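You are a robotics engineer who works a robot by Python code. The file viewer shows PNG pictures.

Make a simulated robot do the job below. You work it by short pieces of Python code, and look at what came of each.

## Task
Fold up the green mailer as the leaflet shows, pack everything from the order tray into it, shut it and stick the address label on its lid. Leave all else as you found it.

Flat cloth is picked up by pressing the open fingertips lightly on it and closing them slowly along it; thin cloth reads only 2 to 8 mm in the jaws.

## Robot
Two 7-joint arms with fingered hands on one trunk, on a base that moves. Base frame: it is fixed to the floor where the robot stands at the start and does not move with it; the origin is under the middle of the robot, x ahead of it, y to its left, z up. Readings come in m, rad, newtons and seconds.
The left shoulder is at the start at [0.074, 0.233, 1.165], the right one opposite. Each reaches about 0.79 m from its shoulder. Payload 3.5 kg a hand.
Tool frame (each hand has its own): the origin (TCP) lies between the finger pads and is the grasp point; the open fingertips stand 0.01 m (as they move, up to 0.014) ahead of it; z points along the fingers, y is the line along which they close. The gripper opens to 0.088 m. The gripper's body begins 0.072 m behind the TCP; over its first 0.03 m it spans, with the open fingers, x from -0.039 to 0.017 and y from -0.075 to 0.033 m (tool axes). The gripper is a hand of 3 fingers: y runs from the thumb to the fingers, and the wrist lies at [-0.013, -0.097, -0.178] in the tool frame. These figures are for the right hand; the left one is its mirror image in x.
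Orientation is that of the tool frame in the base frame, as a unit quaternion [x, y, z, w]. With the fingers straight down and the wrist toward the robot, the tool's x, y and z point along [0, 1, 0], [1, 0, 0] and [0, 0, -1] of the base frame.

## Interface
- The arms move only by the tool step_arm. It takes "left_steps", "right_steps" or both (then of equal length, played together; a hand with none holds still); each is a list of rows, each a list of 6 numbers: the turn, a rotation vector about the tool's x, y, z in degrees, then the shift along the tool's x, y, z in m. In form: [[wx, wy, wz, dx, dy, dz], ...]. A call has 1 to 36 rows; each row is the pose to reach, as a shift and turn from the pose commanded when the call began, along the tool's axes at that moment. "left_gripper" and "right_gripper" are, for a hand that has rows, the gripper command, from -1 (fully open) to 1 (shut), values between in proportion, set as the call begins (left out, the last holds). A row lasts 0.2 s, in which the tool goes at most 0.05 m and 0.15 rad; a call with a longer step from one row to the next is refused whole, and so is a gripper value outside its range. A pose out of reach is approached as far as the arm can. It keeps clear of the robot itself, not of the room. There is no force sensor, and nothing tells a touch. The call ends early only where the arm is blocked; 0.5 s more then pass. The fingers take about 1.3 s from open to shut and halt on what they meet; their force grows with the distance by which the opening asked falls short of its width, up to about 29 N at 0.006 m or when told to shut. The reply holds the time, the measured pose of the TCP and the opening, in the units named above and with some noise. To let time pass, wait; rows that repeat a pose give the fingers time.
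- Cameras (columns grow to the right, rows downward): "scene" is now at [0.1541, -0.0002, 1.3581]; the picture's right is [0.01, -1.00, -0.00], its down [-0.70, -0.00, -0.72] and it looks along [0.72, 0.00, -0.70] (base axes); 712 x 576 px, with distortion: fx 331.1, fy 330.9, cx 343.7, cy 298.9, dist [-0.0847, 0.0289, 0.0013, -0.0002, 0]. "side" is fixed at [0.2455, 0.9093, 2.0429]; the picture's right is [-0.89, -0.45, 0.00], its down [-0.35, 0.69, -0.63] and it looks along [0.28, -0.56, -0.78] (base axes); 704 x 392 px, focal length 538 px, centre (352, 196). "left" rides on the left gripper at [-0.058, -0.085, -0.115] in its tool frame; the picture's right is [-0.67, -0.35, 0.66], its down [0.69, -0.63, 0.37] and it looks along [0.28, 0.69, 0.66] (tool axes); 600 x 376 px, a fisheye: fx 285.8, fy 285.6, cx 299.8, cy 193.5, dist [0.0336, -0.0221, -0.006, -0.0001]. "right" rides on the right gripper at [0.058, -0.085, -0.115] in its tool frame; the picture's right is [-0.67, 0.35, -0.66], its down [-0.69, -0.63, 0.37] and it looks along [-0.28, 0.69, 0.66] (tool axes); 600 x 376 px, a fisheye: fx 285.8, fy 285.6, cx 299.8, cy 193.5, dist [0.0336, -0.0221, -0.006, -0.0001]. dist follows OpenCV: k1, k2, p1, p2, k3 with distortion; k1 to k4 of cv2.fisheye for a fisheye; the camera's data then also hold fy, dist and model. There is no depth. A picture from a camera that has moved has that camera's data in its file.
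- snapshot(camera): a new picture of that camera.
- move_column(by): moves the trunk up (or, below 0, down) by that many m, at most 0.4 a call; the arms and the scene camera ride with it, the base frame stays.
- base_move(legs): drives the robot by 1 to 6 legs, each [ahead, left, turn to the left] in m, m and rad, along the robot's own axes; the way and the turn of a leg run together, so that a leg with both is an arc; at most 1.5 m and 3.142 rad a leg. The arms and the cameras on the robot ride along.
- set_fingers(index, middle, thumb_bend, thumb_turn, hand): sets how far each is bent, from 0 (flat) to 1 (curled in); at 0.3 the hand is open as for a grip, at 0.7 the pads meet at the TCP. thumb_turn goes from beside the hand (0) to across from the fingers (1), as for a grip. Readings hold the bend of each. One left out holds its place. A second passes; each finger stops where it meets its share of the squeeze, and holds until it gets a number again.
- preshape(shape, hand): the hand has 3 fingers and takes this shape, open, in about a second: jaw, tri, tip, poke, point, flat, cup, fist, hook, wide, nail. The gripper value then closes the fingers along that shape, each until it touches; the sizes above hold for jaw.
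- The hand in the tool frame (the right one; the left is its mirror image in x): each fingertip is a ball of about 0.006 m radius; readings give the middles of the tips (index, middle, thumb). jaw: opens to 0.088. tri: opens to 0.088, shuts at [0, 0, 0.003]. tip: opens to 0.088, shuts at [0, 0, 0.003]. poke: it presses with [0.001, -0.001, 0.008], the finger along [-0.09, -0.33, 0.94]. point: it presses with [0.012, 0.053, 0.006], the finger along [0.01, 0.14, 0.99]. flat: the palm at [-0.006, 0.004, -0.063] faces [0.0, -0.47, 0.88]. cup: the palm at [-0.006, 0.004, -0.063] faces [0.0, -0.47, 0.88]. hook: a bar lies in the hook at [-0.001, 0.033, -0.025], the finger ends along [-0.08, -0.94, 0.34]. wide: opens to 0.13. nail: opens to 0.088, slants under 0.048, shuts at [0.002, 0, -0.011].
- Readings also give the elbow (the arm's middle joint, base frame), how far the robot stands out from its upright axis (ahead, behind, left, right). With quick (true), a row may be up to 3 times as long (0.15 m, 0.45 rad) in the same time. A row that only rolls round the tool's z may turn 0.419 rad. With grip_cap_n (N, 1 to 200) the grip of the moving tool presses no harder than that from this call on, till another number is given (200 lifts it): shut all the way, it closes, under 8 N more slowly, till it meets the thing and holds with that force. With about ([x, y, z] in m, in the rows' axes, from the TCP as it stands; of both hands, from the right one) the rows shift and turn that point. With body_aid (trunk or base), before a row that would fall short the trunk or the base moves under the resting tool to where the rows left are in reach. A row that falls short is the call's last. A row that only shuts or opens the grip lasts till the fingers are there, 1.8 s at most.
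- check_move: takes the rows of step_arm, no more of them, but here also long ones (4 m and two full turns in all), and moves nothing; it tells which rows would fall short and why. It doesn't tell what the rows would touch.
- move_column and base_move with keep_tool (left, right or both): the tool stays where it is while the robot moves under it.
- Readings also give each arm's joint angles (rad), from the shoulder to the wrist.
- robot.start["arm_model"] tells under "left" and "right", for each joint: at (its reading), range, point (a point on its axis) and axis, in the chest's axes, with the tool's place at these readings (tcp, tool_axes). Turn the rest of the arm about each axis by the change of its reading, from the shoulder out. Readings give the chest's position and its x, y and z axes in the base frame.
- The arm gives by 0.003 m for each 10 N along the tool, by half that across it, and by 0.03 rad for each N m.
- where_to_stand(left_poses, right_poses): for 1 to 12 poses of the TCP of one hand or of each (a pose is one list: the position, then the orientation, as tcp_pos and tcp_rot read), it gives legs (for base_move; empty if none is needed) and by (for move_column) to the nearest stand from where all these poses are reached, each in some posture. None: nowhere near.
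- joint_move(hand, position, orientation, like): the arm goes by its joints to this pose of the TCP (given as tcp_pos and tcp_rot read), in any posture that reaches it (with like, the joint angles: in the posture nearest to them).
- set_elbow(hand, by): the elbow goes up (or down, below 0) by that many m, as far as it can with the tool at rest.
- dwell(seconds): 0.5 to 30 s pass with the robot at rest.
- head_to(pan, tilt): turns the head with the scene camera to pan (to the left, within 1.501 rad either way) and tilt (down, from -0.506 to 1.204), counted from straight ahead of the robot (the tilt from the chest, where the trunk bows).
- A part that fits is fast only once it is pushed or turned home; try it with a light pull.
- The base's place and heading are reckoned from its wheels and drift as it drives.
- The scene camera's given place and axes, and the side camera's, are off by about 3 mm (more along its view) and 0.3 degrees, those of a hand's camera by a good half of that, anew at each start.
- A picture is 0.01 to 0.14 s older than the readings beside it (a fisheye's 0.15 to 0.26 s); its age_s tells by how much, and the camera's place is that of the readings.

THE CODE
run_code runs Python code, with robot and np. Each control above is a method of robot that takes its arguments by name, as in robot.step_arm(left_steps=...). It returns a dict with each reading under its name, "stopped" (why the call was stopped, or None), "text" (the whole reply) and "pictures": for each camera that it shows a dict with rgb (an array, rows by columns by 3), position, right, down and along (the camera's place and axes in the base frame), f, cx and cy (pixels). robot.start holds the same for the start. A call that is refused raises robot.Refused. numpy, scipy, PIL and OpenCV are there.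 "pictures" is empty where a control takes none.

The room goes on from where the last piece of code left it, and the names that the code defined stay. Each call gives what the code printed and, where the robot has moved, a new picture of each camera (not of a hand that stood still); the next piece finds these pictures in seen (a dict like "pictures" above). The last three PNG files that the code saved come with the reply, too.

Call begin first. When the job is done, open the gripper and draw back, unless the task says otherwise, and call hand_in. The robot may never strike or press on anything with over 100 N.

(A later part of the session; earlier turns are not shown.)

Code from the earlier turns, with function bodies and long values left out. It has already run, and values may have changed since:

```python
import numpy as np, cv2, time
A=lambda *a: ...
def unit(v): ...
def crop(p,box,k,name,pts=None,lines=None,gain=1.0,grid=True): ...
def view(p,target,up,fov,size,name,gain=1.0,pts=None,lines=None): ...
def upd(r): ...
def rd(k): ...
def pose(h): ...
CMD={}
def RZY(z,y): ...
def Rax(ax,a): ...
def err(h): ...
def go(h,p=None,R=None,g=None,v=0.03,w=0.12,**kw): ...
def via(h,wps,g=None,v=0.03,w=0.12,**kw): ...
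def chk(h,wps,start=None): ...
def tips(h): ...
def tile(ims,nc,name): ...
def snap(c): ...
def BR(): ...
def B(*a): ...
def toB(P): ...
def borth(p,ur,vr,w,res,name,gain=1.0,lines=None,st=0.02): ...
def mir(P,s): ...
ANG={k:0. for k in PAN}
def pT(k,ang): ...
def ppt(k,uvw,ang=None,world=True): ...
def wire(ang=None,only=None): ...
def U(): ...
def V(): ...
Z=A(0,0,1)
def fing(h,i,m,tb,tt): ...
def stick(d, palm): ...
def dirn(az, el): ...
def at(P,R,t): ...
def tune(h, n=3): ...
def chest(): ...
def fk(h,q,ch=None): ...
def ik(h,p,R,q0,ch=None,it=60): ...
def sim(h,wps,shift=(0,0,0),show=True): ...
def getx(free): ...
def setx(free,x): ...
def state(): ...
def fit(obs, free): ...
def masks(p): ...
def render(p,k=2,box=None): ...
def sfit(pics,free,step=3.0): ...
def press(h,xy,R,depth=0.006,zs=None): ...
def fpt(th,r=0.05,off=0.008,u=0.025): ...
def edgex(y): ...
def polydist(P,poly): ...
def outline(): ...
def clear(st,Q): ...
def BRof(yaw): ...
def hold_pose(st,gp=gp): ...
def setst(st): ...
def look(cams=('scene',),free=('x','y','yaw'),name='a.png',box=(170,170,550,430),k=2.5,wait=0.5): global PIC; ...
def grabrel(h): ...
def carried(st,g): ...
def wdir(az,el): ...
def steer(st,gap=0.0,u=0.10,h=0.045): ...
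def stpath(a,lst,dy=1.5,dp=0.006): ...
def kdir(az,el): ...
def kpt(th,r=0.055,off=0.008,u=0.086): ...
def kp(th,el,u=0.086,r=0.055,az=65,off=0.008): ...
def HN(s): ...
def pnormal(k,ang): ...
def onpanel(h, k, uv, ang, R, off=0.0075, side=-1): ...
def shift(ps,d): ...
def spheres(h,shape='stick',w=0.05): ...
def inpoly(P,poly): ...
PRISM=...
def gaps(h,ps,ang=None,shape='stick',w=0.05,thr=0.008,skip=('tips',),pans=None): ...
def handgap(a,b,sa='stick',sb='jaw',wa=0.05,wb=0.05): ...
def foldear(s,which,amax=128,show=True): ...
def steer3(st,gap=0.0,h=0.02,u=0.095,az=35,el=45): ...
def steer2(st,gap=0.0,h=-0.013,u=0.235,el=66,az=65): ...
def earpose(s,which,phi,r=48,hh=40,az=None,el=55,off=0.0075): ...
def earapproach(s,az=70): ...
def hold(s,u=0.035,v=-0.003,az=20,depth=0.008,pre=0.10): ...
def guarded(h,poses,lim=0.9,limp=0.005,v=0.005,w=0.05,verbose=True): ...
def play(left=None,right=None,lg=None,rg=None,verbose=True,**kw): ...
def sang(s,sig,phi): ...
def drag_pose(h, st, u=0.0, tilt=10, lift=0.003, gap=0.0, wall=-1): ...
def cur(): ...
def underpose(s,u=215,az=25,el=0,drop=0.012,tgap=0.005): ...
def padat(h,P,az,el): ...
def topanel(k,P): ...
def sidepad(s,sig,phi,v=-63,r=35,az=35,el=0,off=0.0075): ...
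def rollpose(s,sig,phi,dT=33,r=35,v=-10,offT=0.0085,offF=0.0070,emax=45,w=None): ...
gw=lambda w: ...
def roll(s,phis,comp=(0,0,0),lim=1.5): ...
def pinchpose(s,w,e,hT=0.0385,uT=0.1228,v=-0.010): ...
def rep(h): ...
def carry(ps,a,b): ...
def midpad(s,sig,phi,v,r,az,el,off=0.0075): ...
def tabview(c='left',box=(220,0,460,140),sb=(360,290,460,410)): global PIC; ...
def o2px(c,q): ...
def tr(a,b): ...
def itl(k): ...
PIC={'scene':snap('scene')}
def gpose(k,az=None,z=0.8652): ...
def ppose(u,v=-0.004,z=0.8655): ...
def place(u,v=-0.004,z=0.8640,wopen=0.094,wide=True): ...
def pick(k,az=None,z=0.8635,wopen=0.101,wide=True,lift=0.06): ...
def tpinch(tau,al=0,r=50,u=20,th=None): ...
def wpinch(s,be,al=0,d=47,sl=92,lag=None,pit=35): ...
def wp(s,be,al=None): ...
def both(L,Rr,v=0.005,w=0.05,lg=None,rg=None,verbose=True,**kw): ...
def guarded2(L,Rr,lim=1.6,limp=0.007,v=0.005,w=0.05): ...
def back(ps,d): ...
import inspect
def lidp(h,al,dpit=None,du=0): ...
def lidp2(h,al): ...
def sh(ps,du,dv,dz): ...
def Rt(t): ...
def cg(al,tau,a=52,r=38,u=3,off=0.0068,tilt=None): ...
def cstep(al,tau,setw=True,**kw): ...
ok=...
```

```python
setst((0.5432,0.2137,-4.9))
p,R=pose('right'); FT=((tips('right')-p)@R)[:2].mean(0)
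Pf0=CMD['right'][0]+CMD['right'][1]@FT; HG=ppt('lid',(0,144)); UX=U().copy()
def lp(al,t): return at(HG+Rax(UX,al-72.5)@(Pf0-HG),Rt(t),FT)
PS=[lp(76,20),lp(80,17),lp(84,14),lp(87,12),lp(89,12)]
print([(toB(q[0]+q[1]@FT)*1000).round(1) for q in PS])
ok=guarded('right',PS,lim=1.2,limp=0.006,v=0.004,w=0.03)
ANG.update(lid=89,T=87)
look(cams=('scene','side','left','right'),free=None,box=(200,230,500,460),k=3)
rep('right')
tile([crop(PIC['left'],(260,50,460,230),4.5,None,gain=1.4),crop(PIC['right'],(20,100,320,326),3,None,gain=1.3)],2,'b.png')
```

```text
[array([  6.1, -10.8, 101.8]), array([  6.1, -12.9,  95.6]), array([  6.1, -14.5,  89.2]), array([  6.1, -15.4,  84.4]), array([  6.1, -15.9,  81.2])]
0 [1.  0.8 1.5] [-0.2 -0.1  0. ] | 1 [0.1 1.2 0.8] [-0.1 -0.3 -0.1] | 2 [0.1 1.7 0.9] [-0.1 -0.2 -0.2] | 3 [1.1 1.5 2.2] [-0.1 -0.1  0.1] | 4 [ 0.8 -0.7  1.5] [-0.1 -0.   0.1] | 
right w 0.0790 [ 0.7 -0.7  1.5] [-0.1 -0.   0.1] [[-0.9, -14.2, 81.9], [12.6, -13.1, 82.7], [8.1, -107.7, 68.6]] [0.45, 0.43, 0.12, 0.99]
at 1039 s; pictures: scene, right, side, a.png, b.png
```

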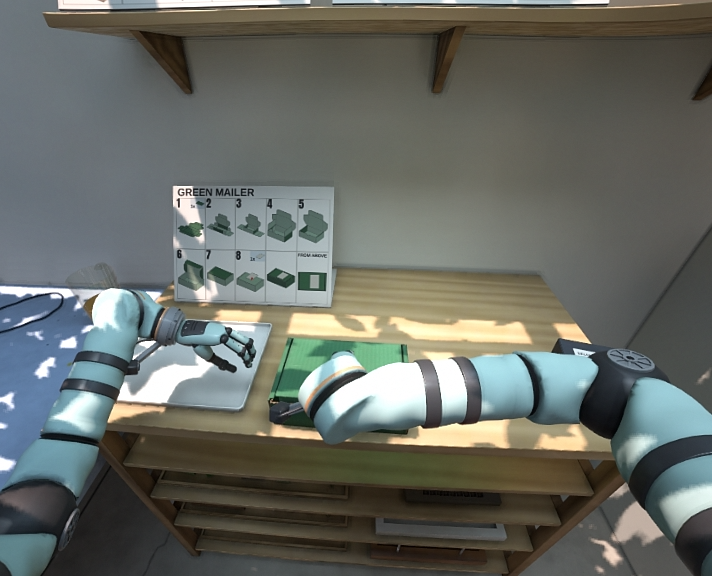

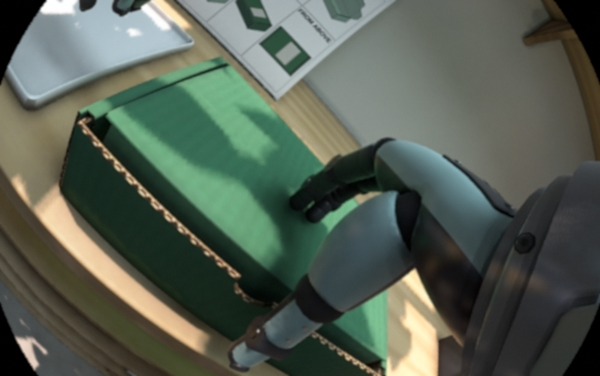

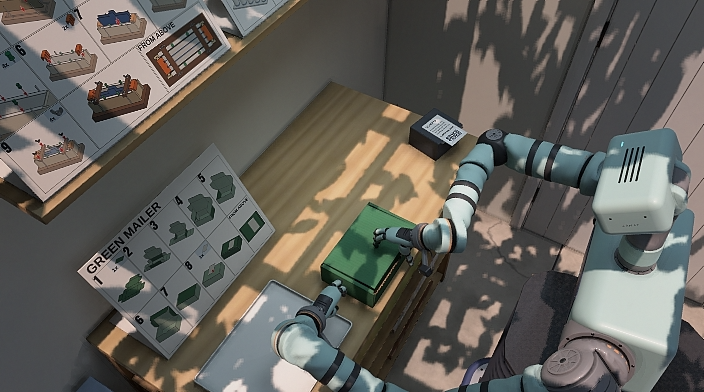

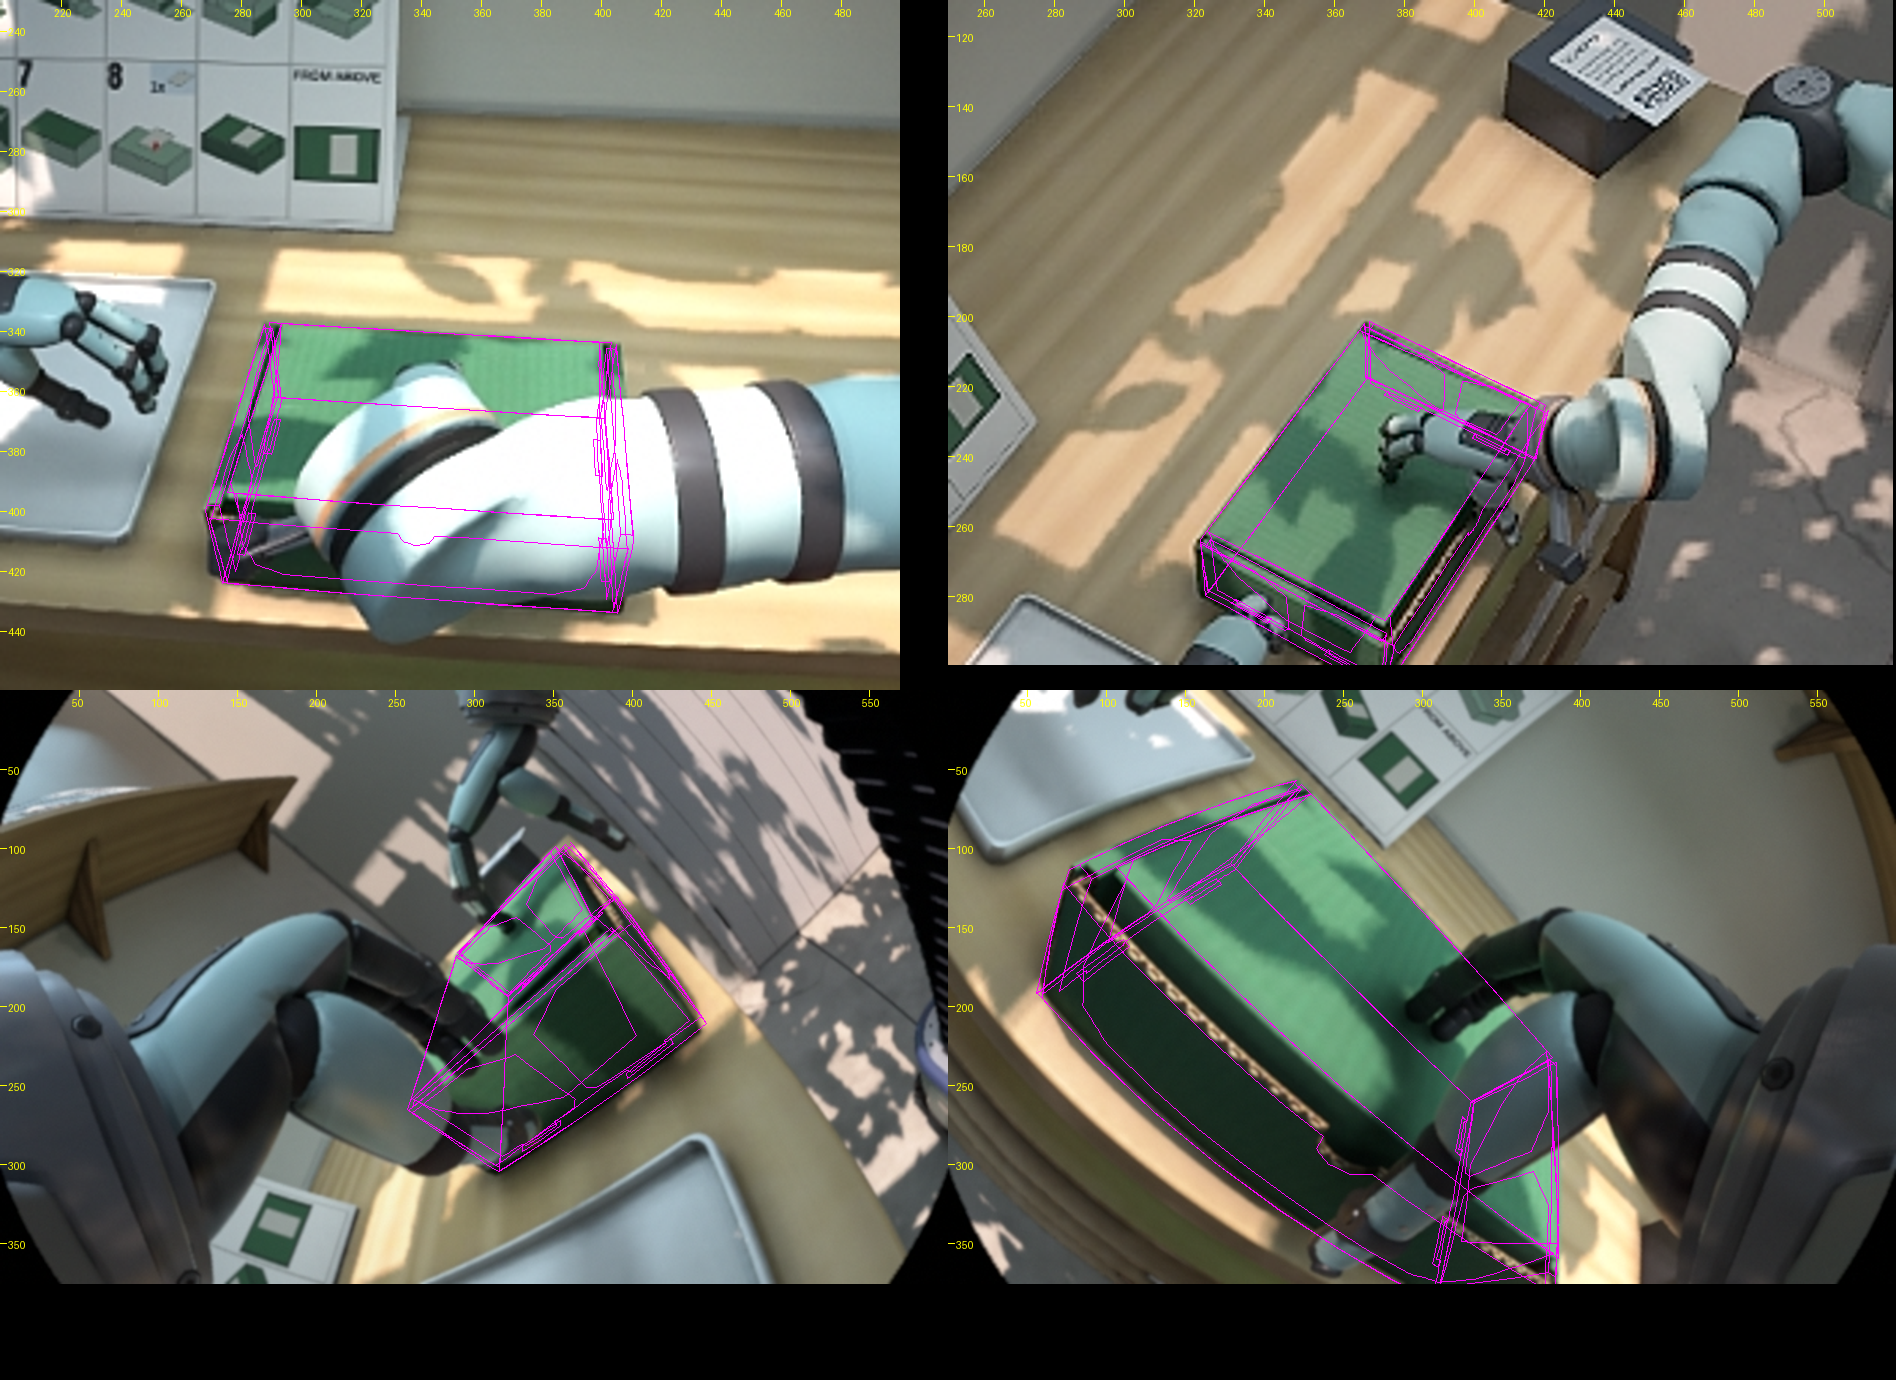

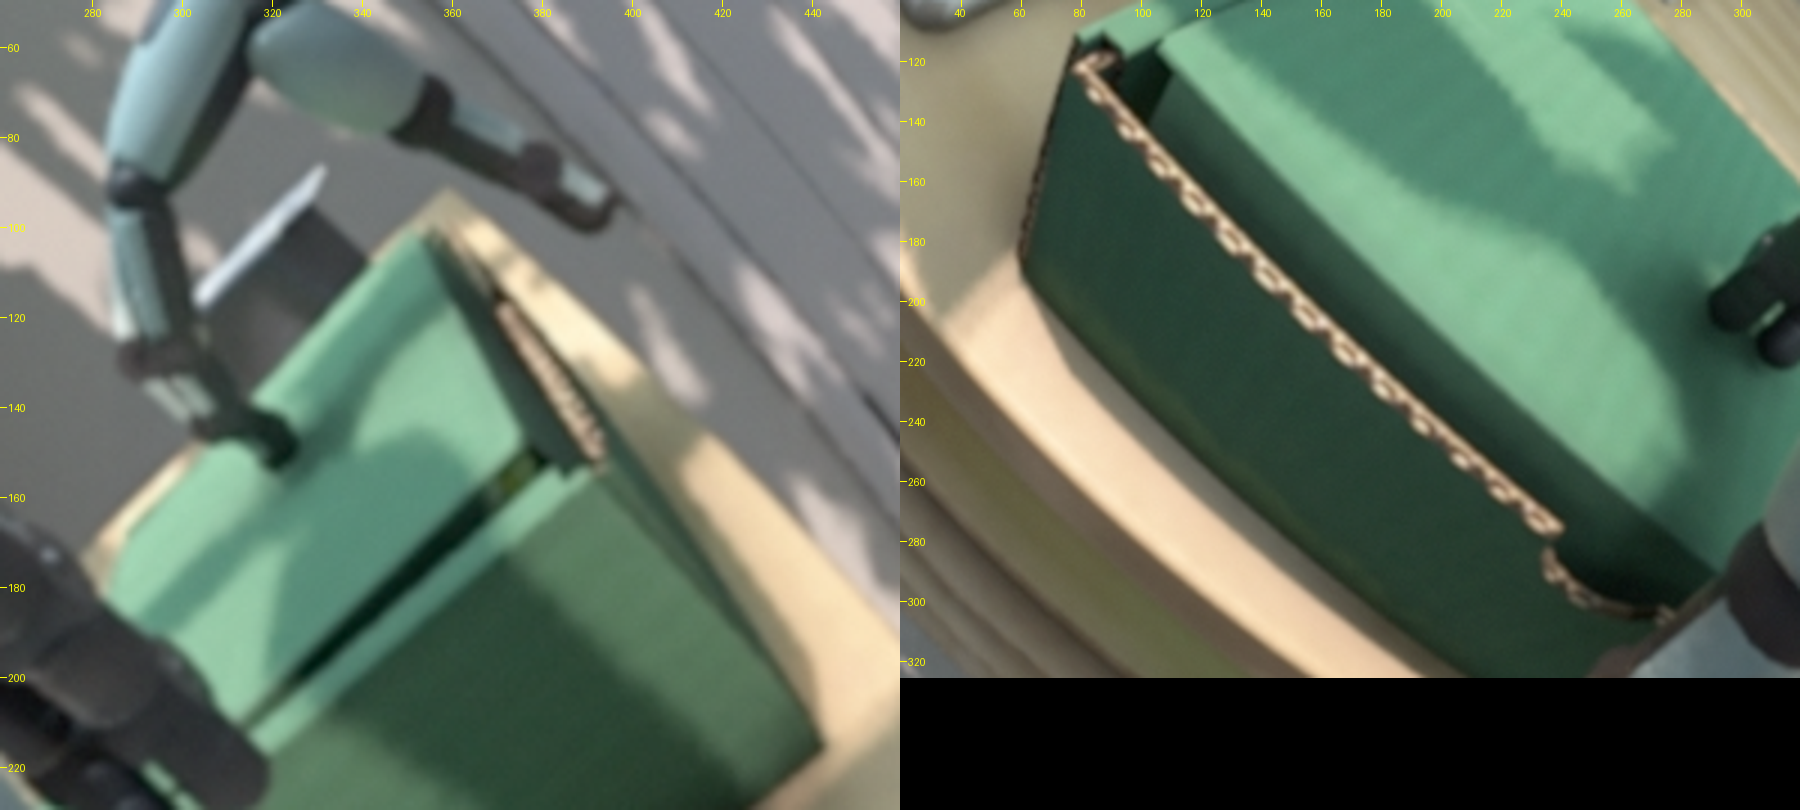

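```python
b0=CMD['right']
for k in range(1,7):
    go('right',b0[0]-Z*0.0015*k-V()*0.0002*k,b0[1],v=0.002,verbose=False); e=err('right')
    T_=toB(tips('right'))*1000
    print(k,(e[0]*1000).round(1),e[1].round(1),T_[:2,1:].round(1).tolist(),np.round(rd('right_bend'),3))
    if e[0][2]>0.0045 or np.linalg.norm(e[1])>1.0: print('resists'); break
ANG.update(lid=92,T=85)
look(cams=('scene','side','left','right'),free=None,box=(200,230,500,460),k=3)
rep('right')
tile([crop(PIC['left'],(260,50,460,230),4.5,None,gain=1.4),crop(PIC['right'],(20,100,320,326),3,None,gain=1.3)],2,'b.png')
```

```text
1 [-0.5  1.4  0.8] [-0.1 -0.1  0.1] [[-15.8, 79.8], [-14.0, 80.6]] [0.45 0.43 0.12 0.99]
2 [-0.1 -0.1  0.8] [-0.1 -0.1  0.1] [[-15.5, 78.3], [-13.7, 79.1]] [0.45 0.43 0.12 0.99]
3 [1.6 1.9 1.2] [-0.1 -0.1  0.1] [[-14.2, 77.2], [-13.3, 78.5]] [0.45 0.43 0.12 0.99]
4 [0.8 0.4 2.4] [-0.1 -0.1  0.1] [[-15.0, 76.9], [-14.2, 78.2]] [0.45 0.43 0.12 0.99]
5 [0.6 0.1 0.1] [-0.1 -0.   0.1] [[-15.4, 73.0], [-14.5, 74.4]] [0.45 0.43 0.12 0.99]
6 [0.8 0.5 1.4] [-0.1 -0.1  0.1] [[-15.5, 72.9], [-14.3, 73.7]] [0.45 0.43 0.12 0.99]
right w 0.0790 [0.8 0.5 1.4] [-0.1 -0.4 -0.2] [[-1.9, -15.5, 73.0], [12.6, -14.3, 73.8], [6.6, -108.9, 59.1]] [0.45, 0.43, 0.12, 0.99]
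at 1042 s; pictures: scene, right, side, a.png, b.png
```

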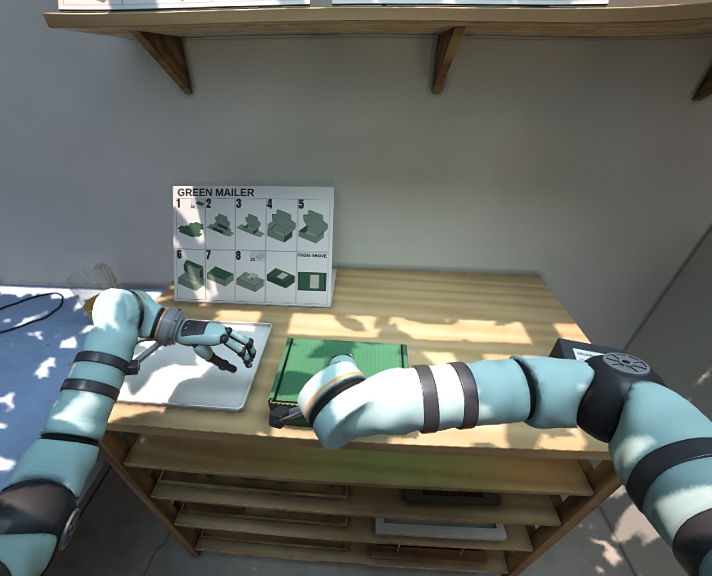

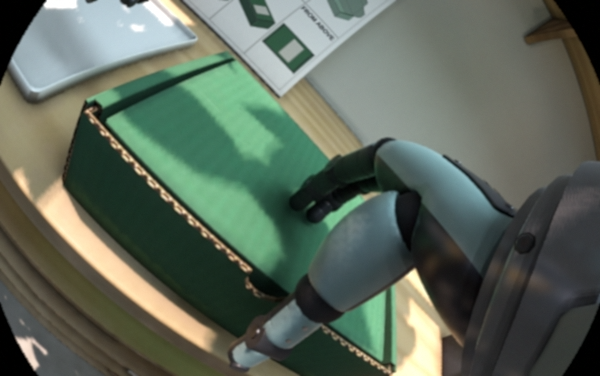

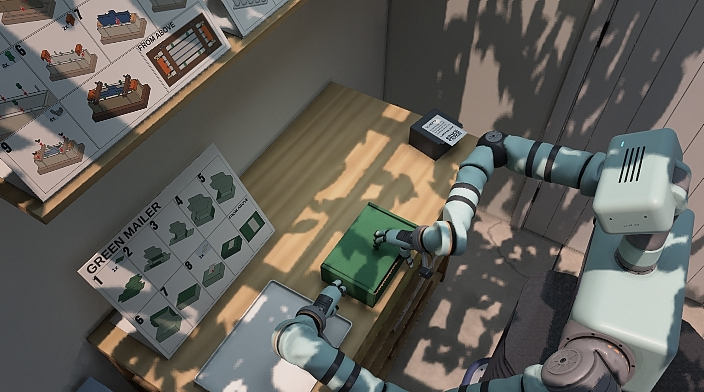

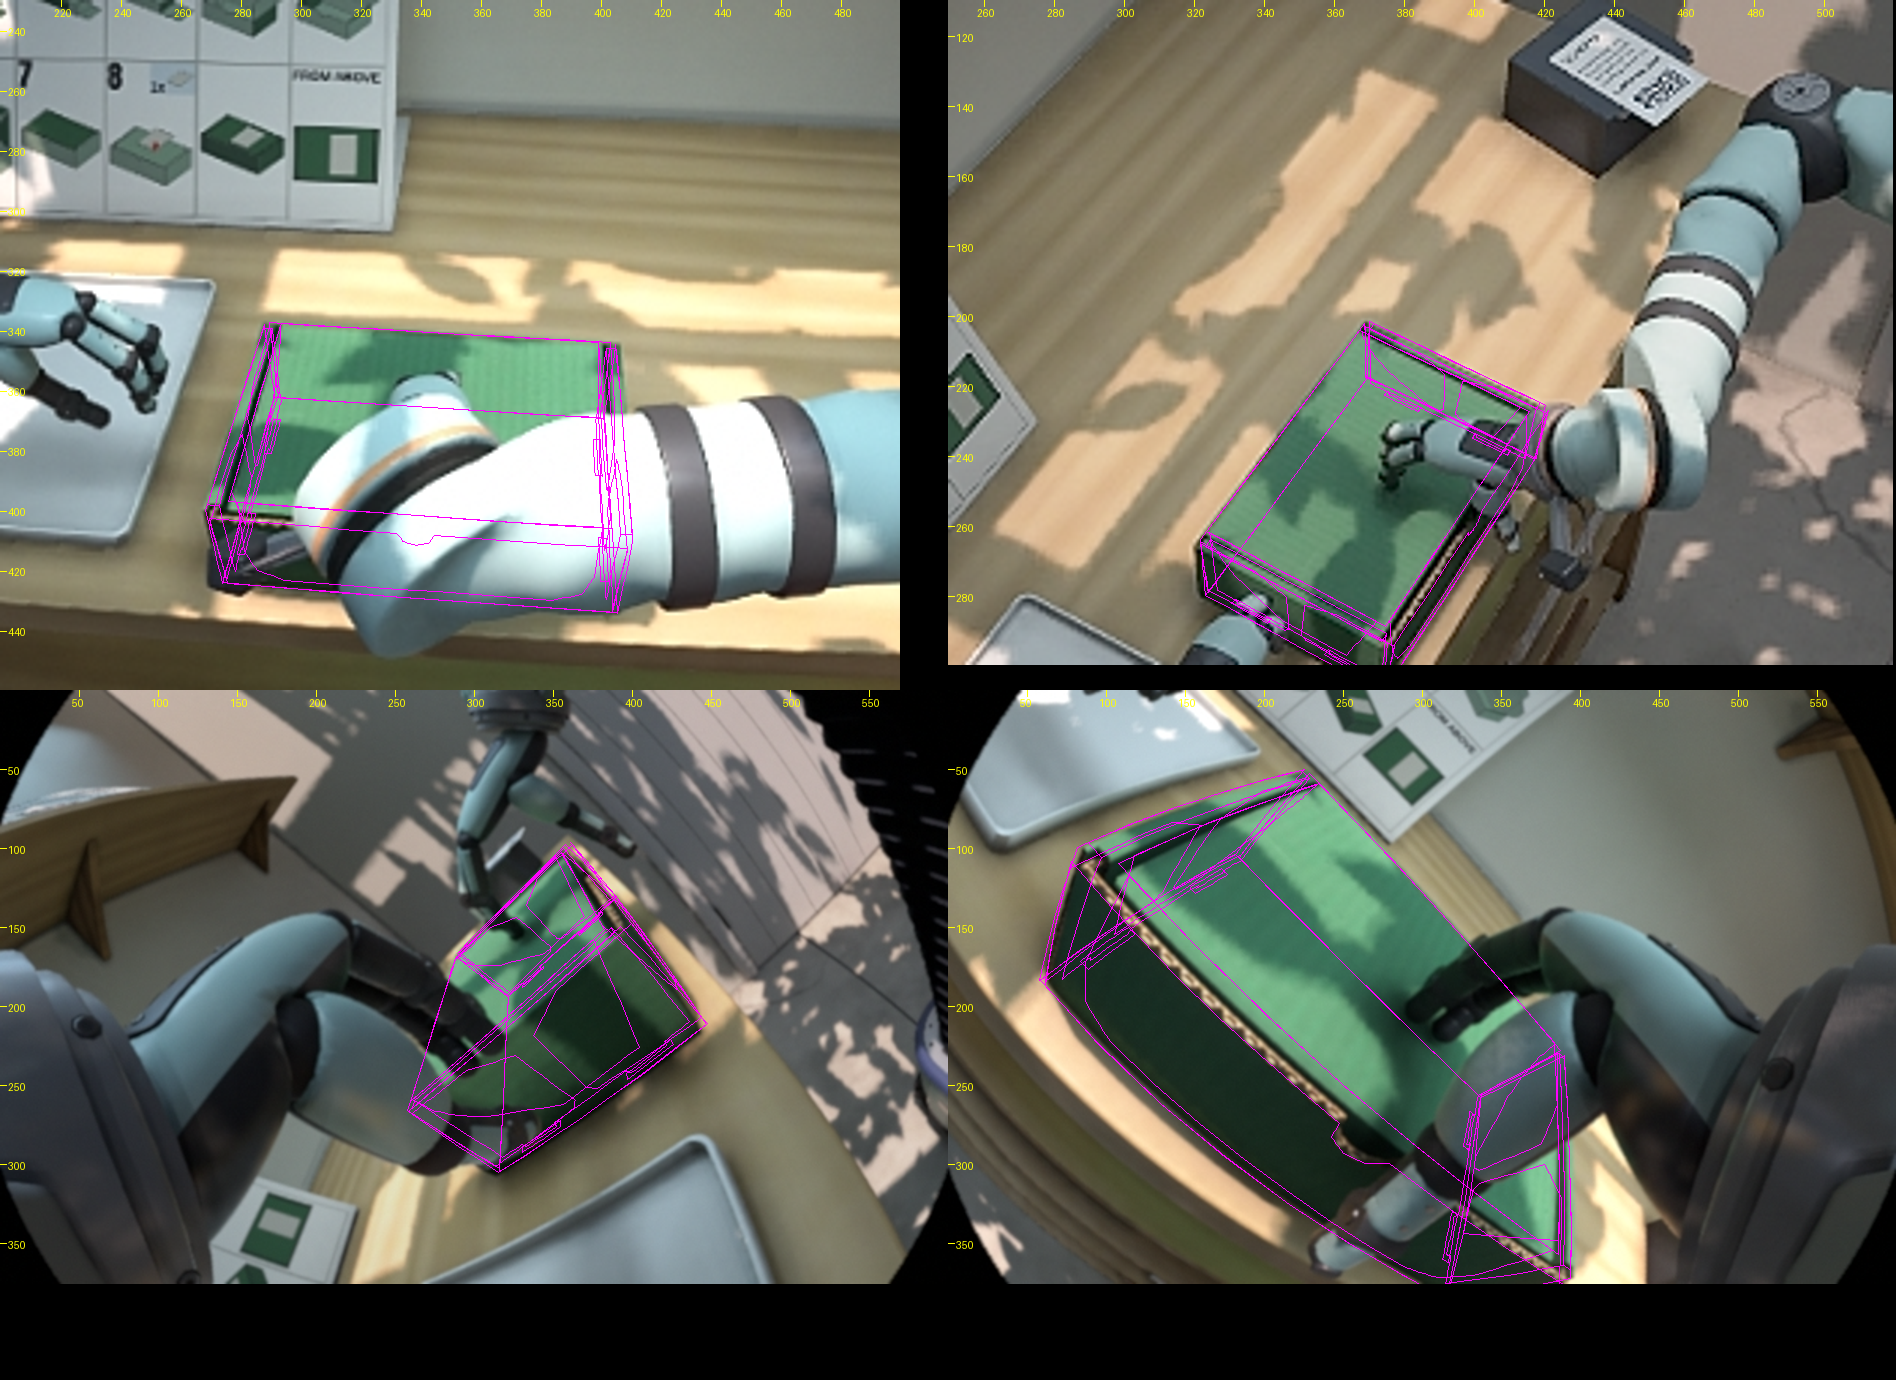

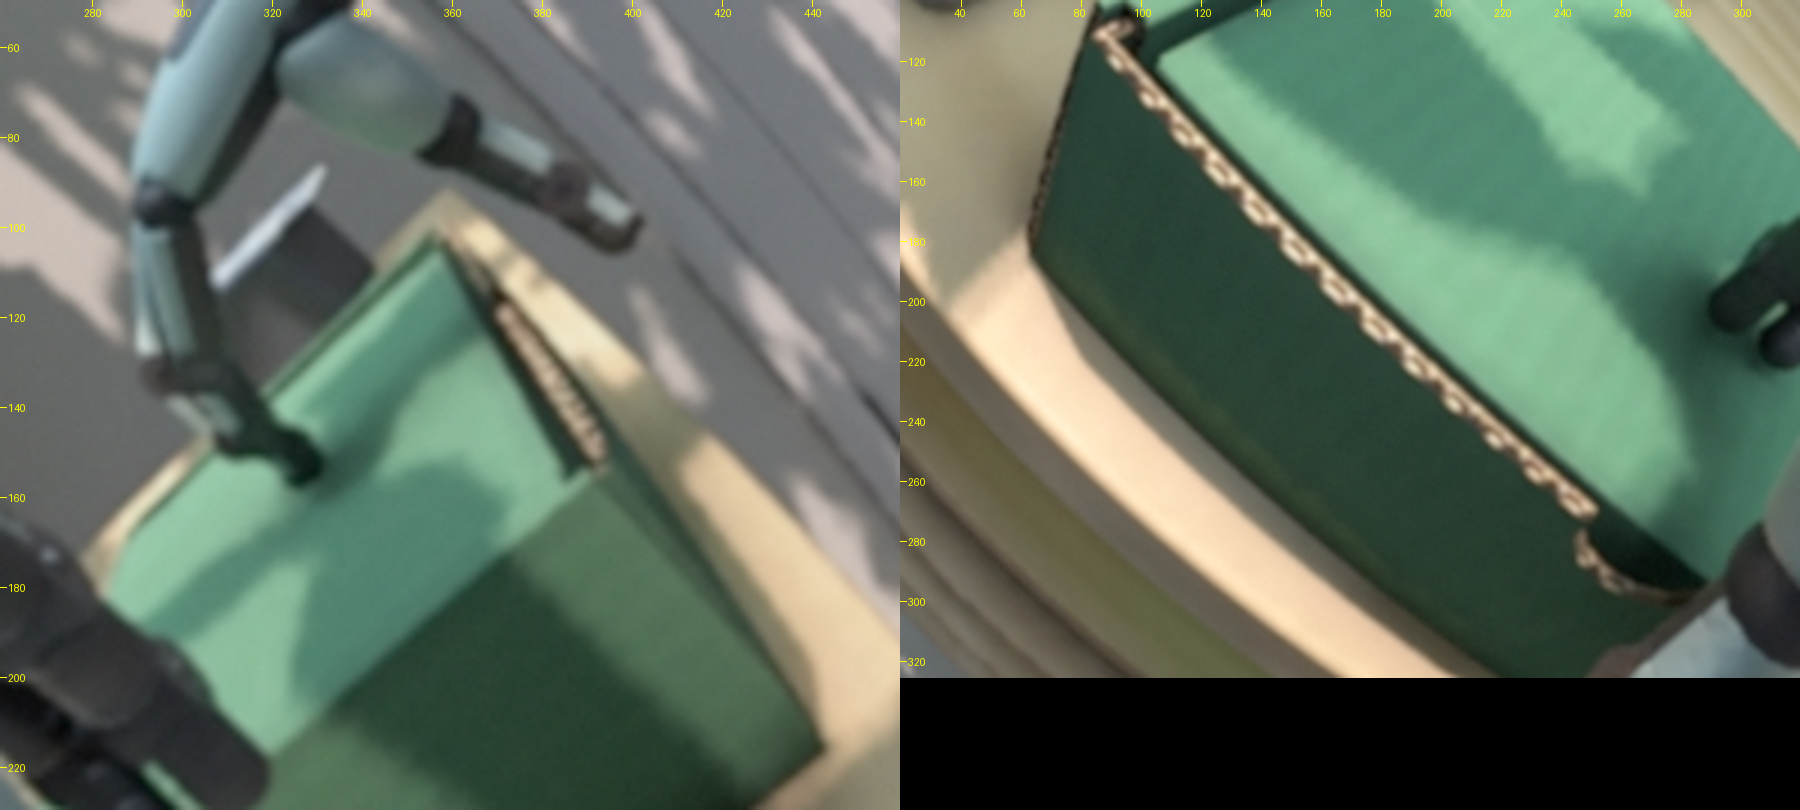

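```python
b1=CMD['right']
go('right',b1[0]+Z*0.012,b1[1],v=0.002,verbose=False)
go('right',b1[0]+Z*0.05,b1[1],v=0.008,verbose=False)
look(cams=('scene','side','left','right'),free=None,box=(200,230,500,460),k=3,wait=4)
tile([crop(PIC['left'],(260,50,460,230),4.5,None,gain=1.4),crop(PIC['right'],(20,100,320,326),3,None,gain=1.3)],2,'b.png')
```

```text
at 1049 s; pictures: scene, right, side, a.png, b.png
```

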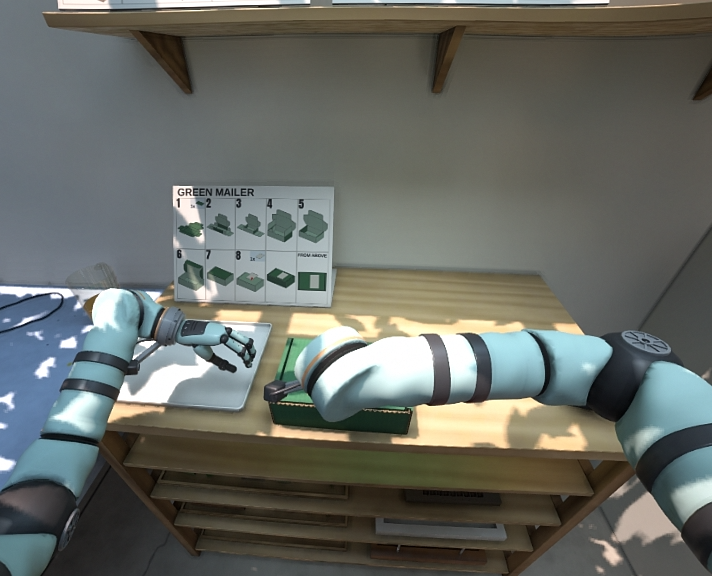

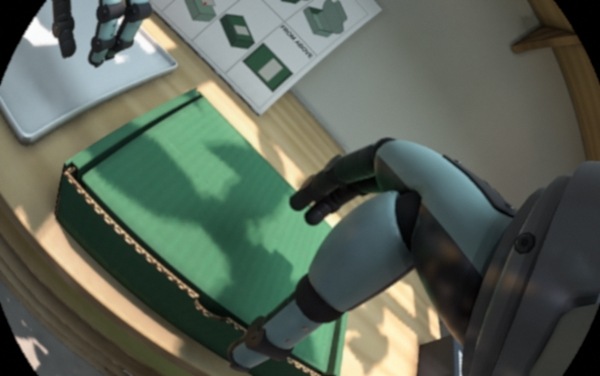

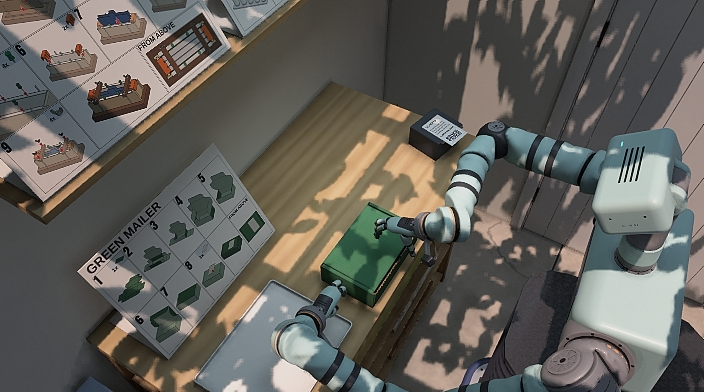

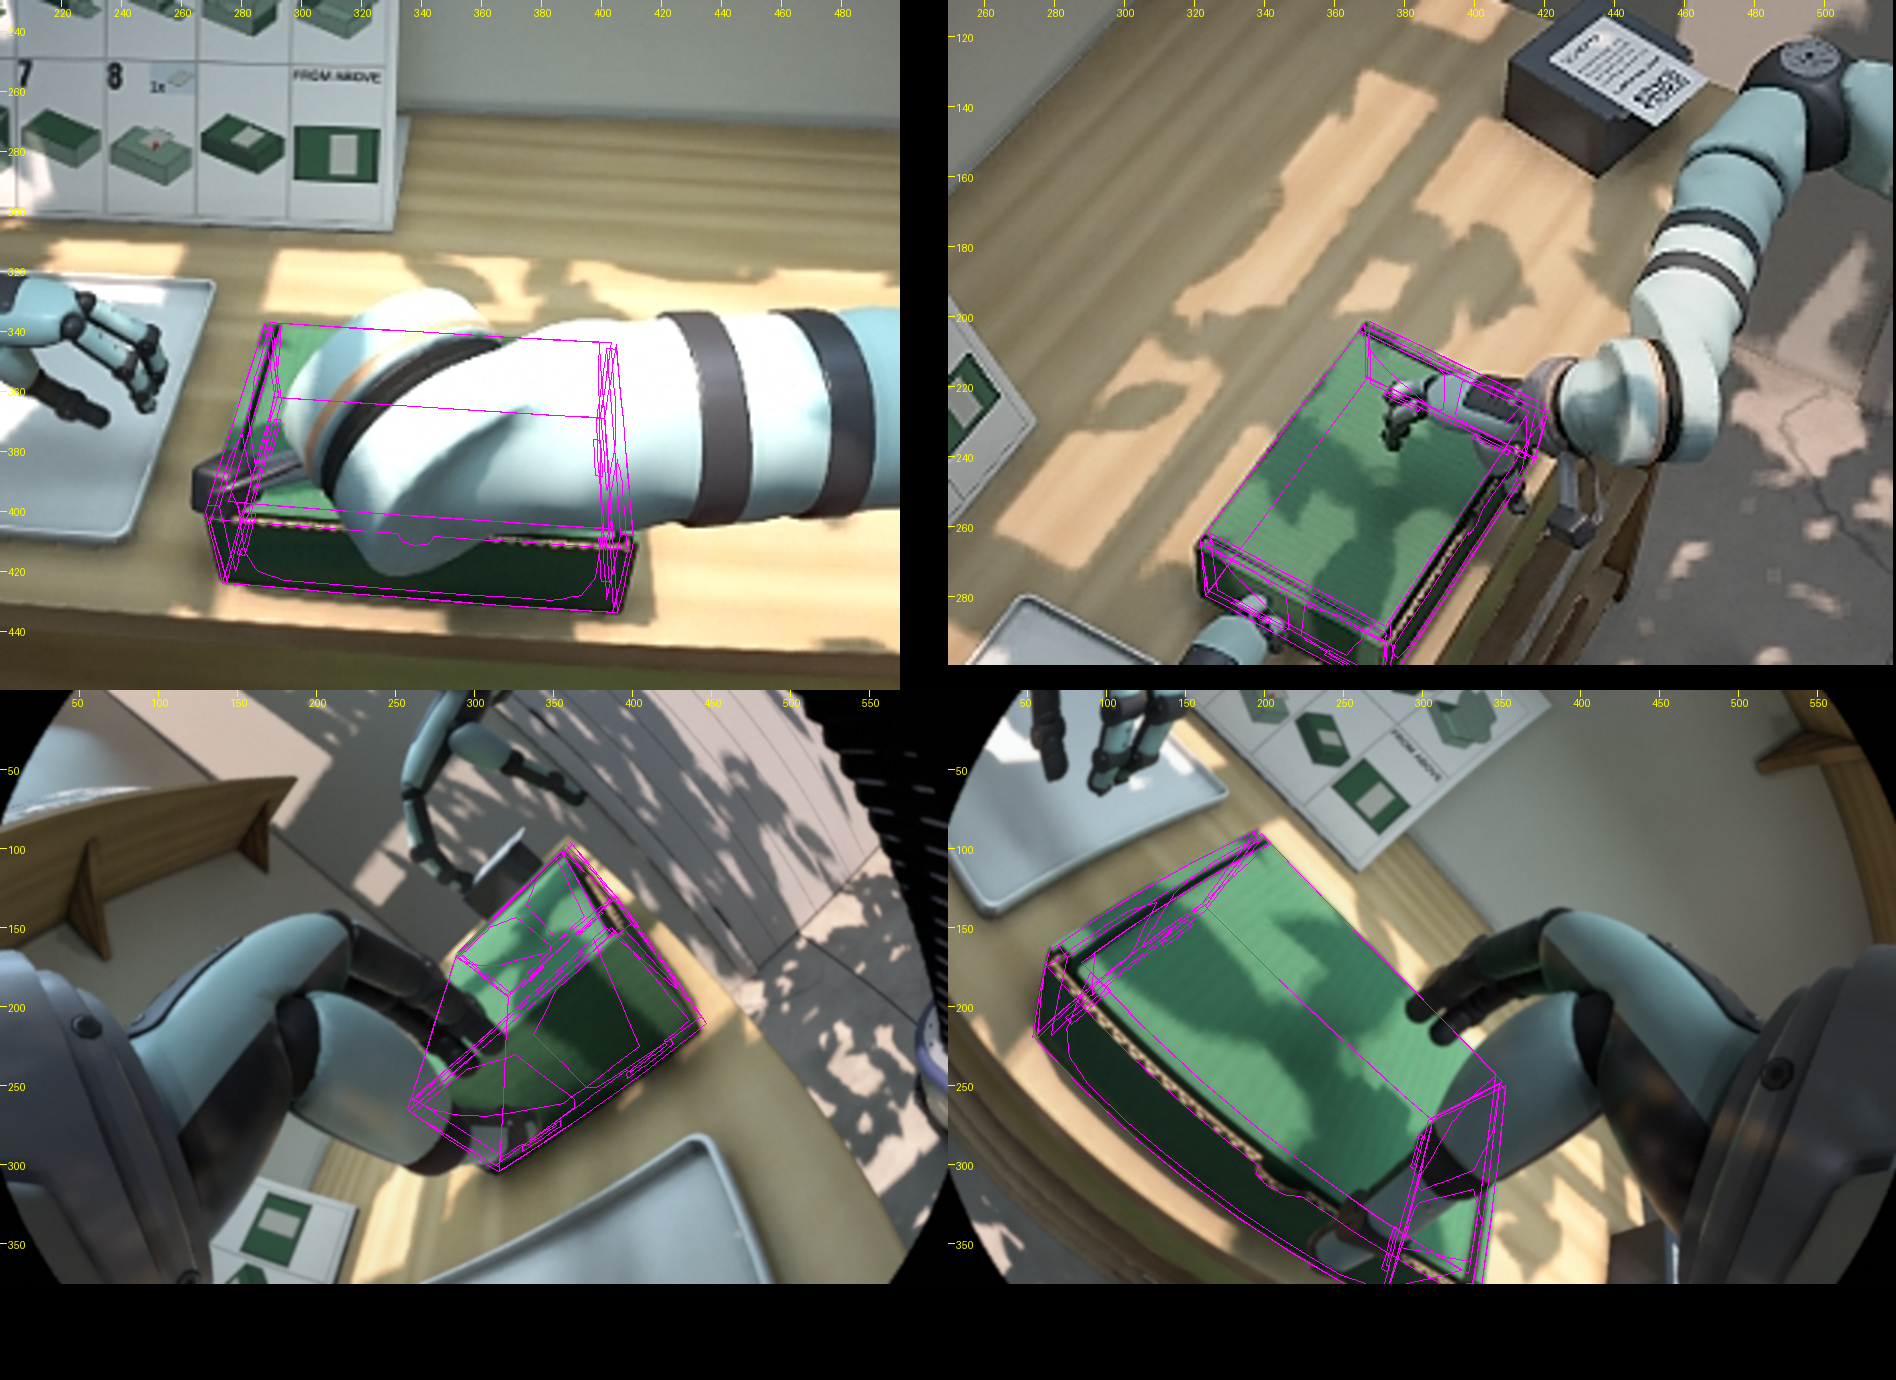

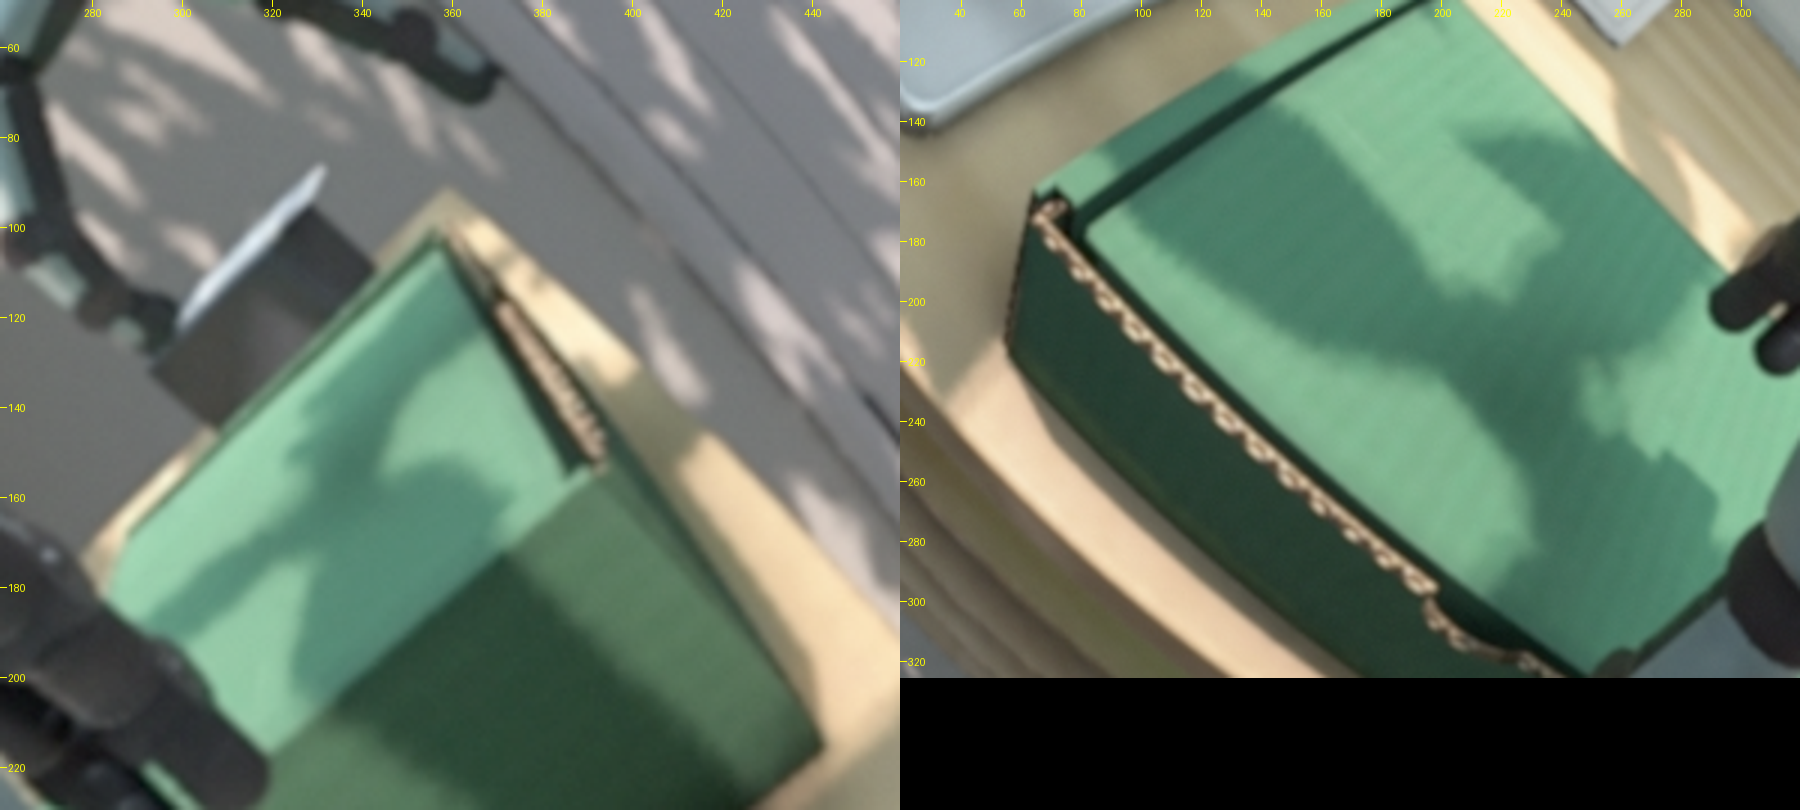

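```python
p,R=CMD['right']
W=[(p+Z*0.04,R),(A(0.52,0.03,1.06),Rt(15))]
print(chk('right',W)); via('right',W,g=gw(0.05),v=0.02,w=0.08,grip_cap_n=200)
pl,Rl=CMD['left']
yy=unit(A(1,-0.55,0)); t=np.radians(25)
R2=RZY(-Z*np.cos(t)+yy*np.sin(t),yy*np.cos(t)+Z*np.sin(t))
LW=[(pl+A(0,0.03,0.06),Rl),(A(0.62,0.45,0.99),R2),(A(0.72,0.42,0.95),R2)]
print(chk('left',LW))
for ps in LW: print(gaps('left',ps,None,'jaw',0.022,0.05,skip=()))
print(PRISM)
```

```text
every row is in reach
right fingertips at the last pose, as now bent (base frame): [[0.554, 0.031, 1.066], [0.553, 0.018, 1.066], [0.461, 0.032, 1.047]]
right at [0.5205 0.0294 1.0586] err mm [ 0.5 -0.6 -1.4] deg [-0.1  0.1 -0.3] w 0.0491
every row is in reach
left fingertips at the last pose, as now bent (base frame): [[0.734, 0.407, 0.956], [0.74, 0.419, 0.957], [0.708, 0.427, 0.942]]
[]
[]
[]
{'disp': ([(0.523, -0.196), (0.618, -0.224), (0.586, -0.335), (0.465, -0.3), (0.475, -0.22)], 0.945), 'tray': ([(0.51, 0.393), (0.76, 0.383), (0.775, 0.7), (0.525, 0.71)], 0.885)}
at 1052 s; pictures: scene, right, side
```

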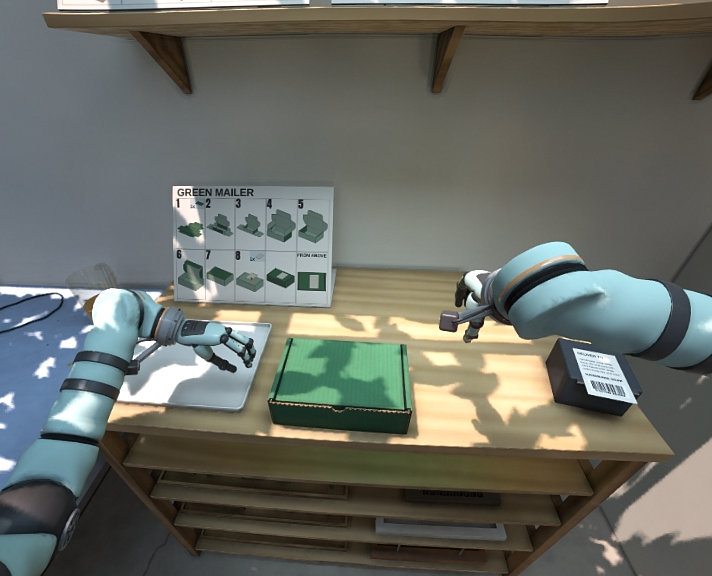

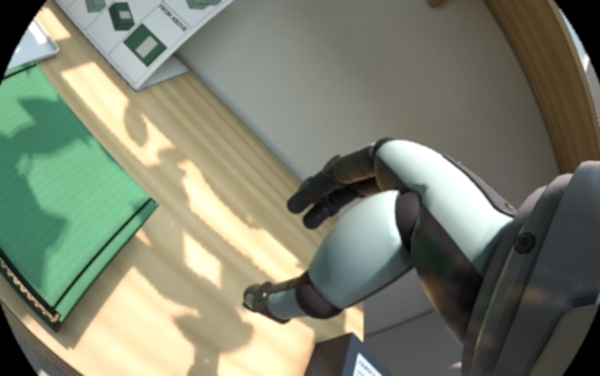

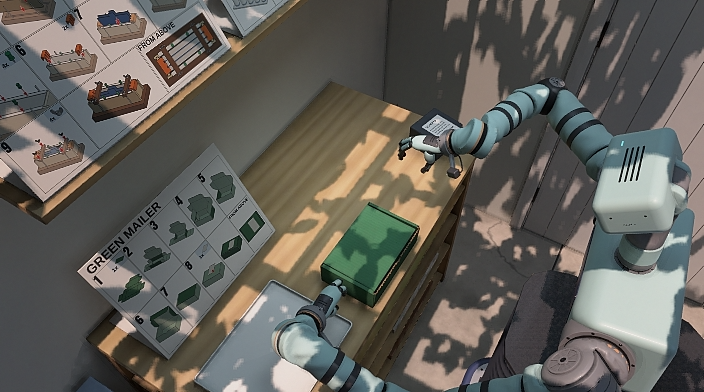

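```python
yy=unit(A(1,-0.15,0)); t=np.radians(25)
R3=RZY(-Z*np.cos(t)+yy*np.sin(t),yy*np.cos(t)+Z*np.sin(t))
LW=[(pl+A(0,0.03,0.06),Rl),(A(0.62,0.45,1.0),R2),(A(0.755,0.38,0.94),R3)]
print(chk('left',LW))
for ps in LW: print(gaps('left',ps,None,'jaw',0.022,0.06,skip=()))
via('left',LW,v=0.02,w=0.08)
upd(robot.dwell(seconds=0.5)); PL=snap('left')
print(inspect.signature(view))
crop(PL,(200,0,560,250),4,'a.png',gain=1.3)
```

```text
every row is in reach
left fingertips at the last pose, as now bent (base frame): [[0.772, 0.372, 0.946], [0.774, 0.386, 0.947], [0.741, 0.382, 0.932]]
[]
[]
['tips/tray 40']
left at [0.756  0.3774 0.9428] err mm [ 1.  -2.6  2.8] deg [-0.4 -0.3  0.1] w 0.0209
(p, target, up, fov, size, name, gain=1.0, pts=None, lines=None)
at 1058 s; pictures: scene, left, side, a.png
```

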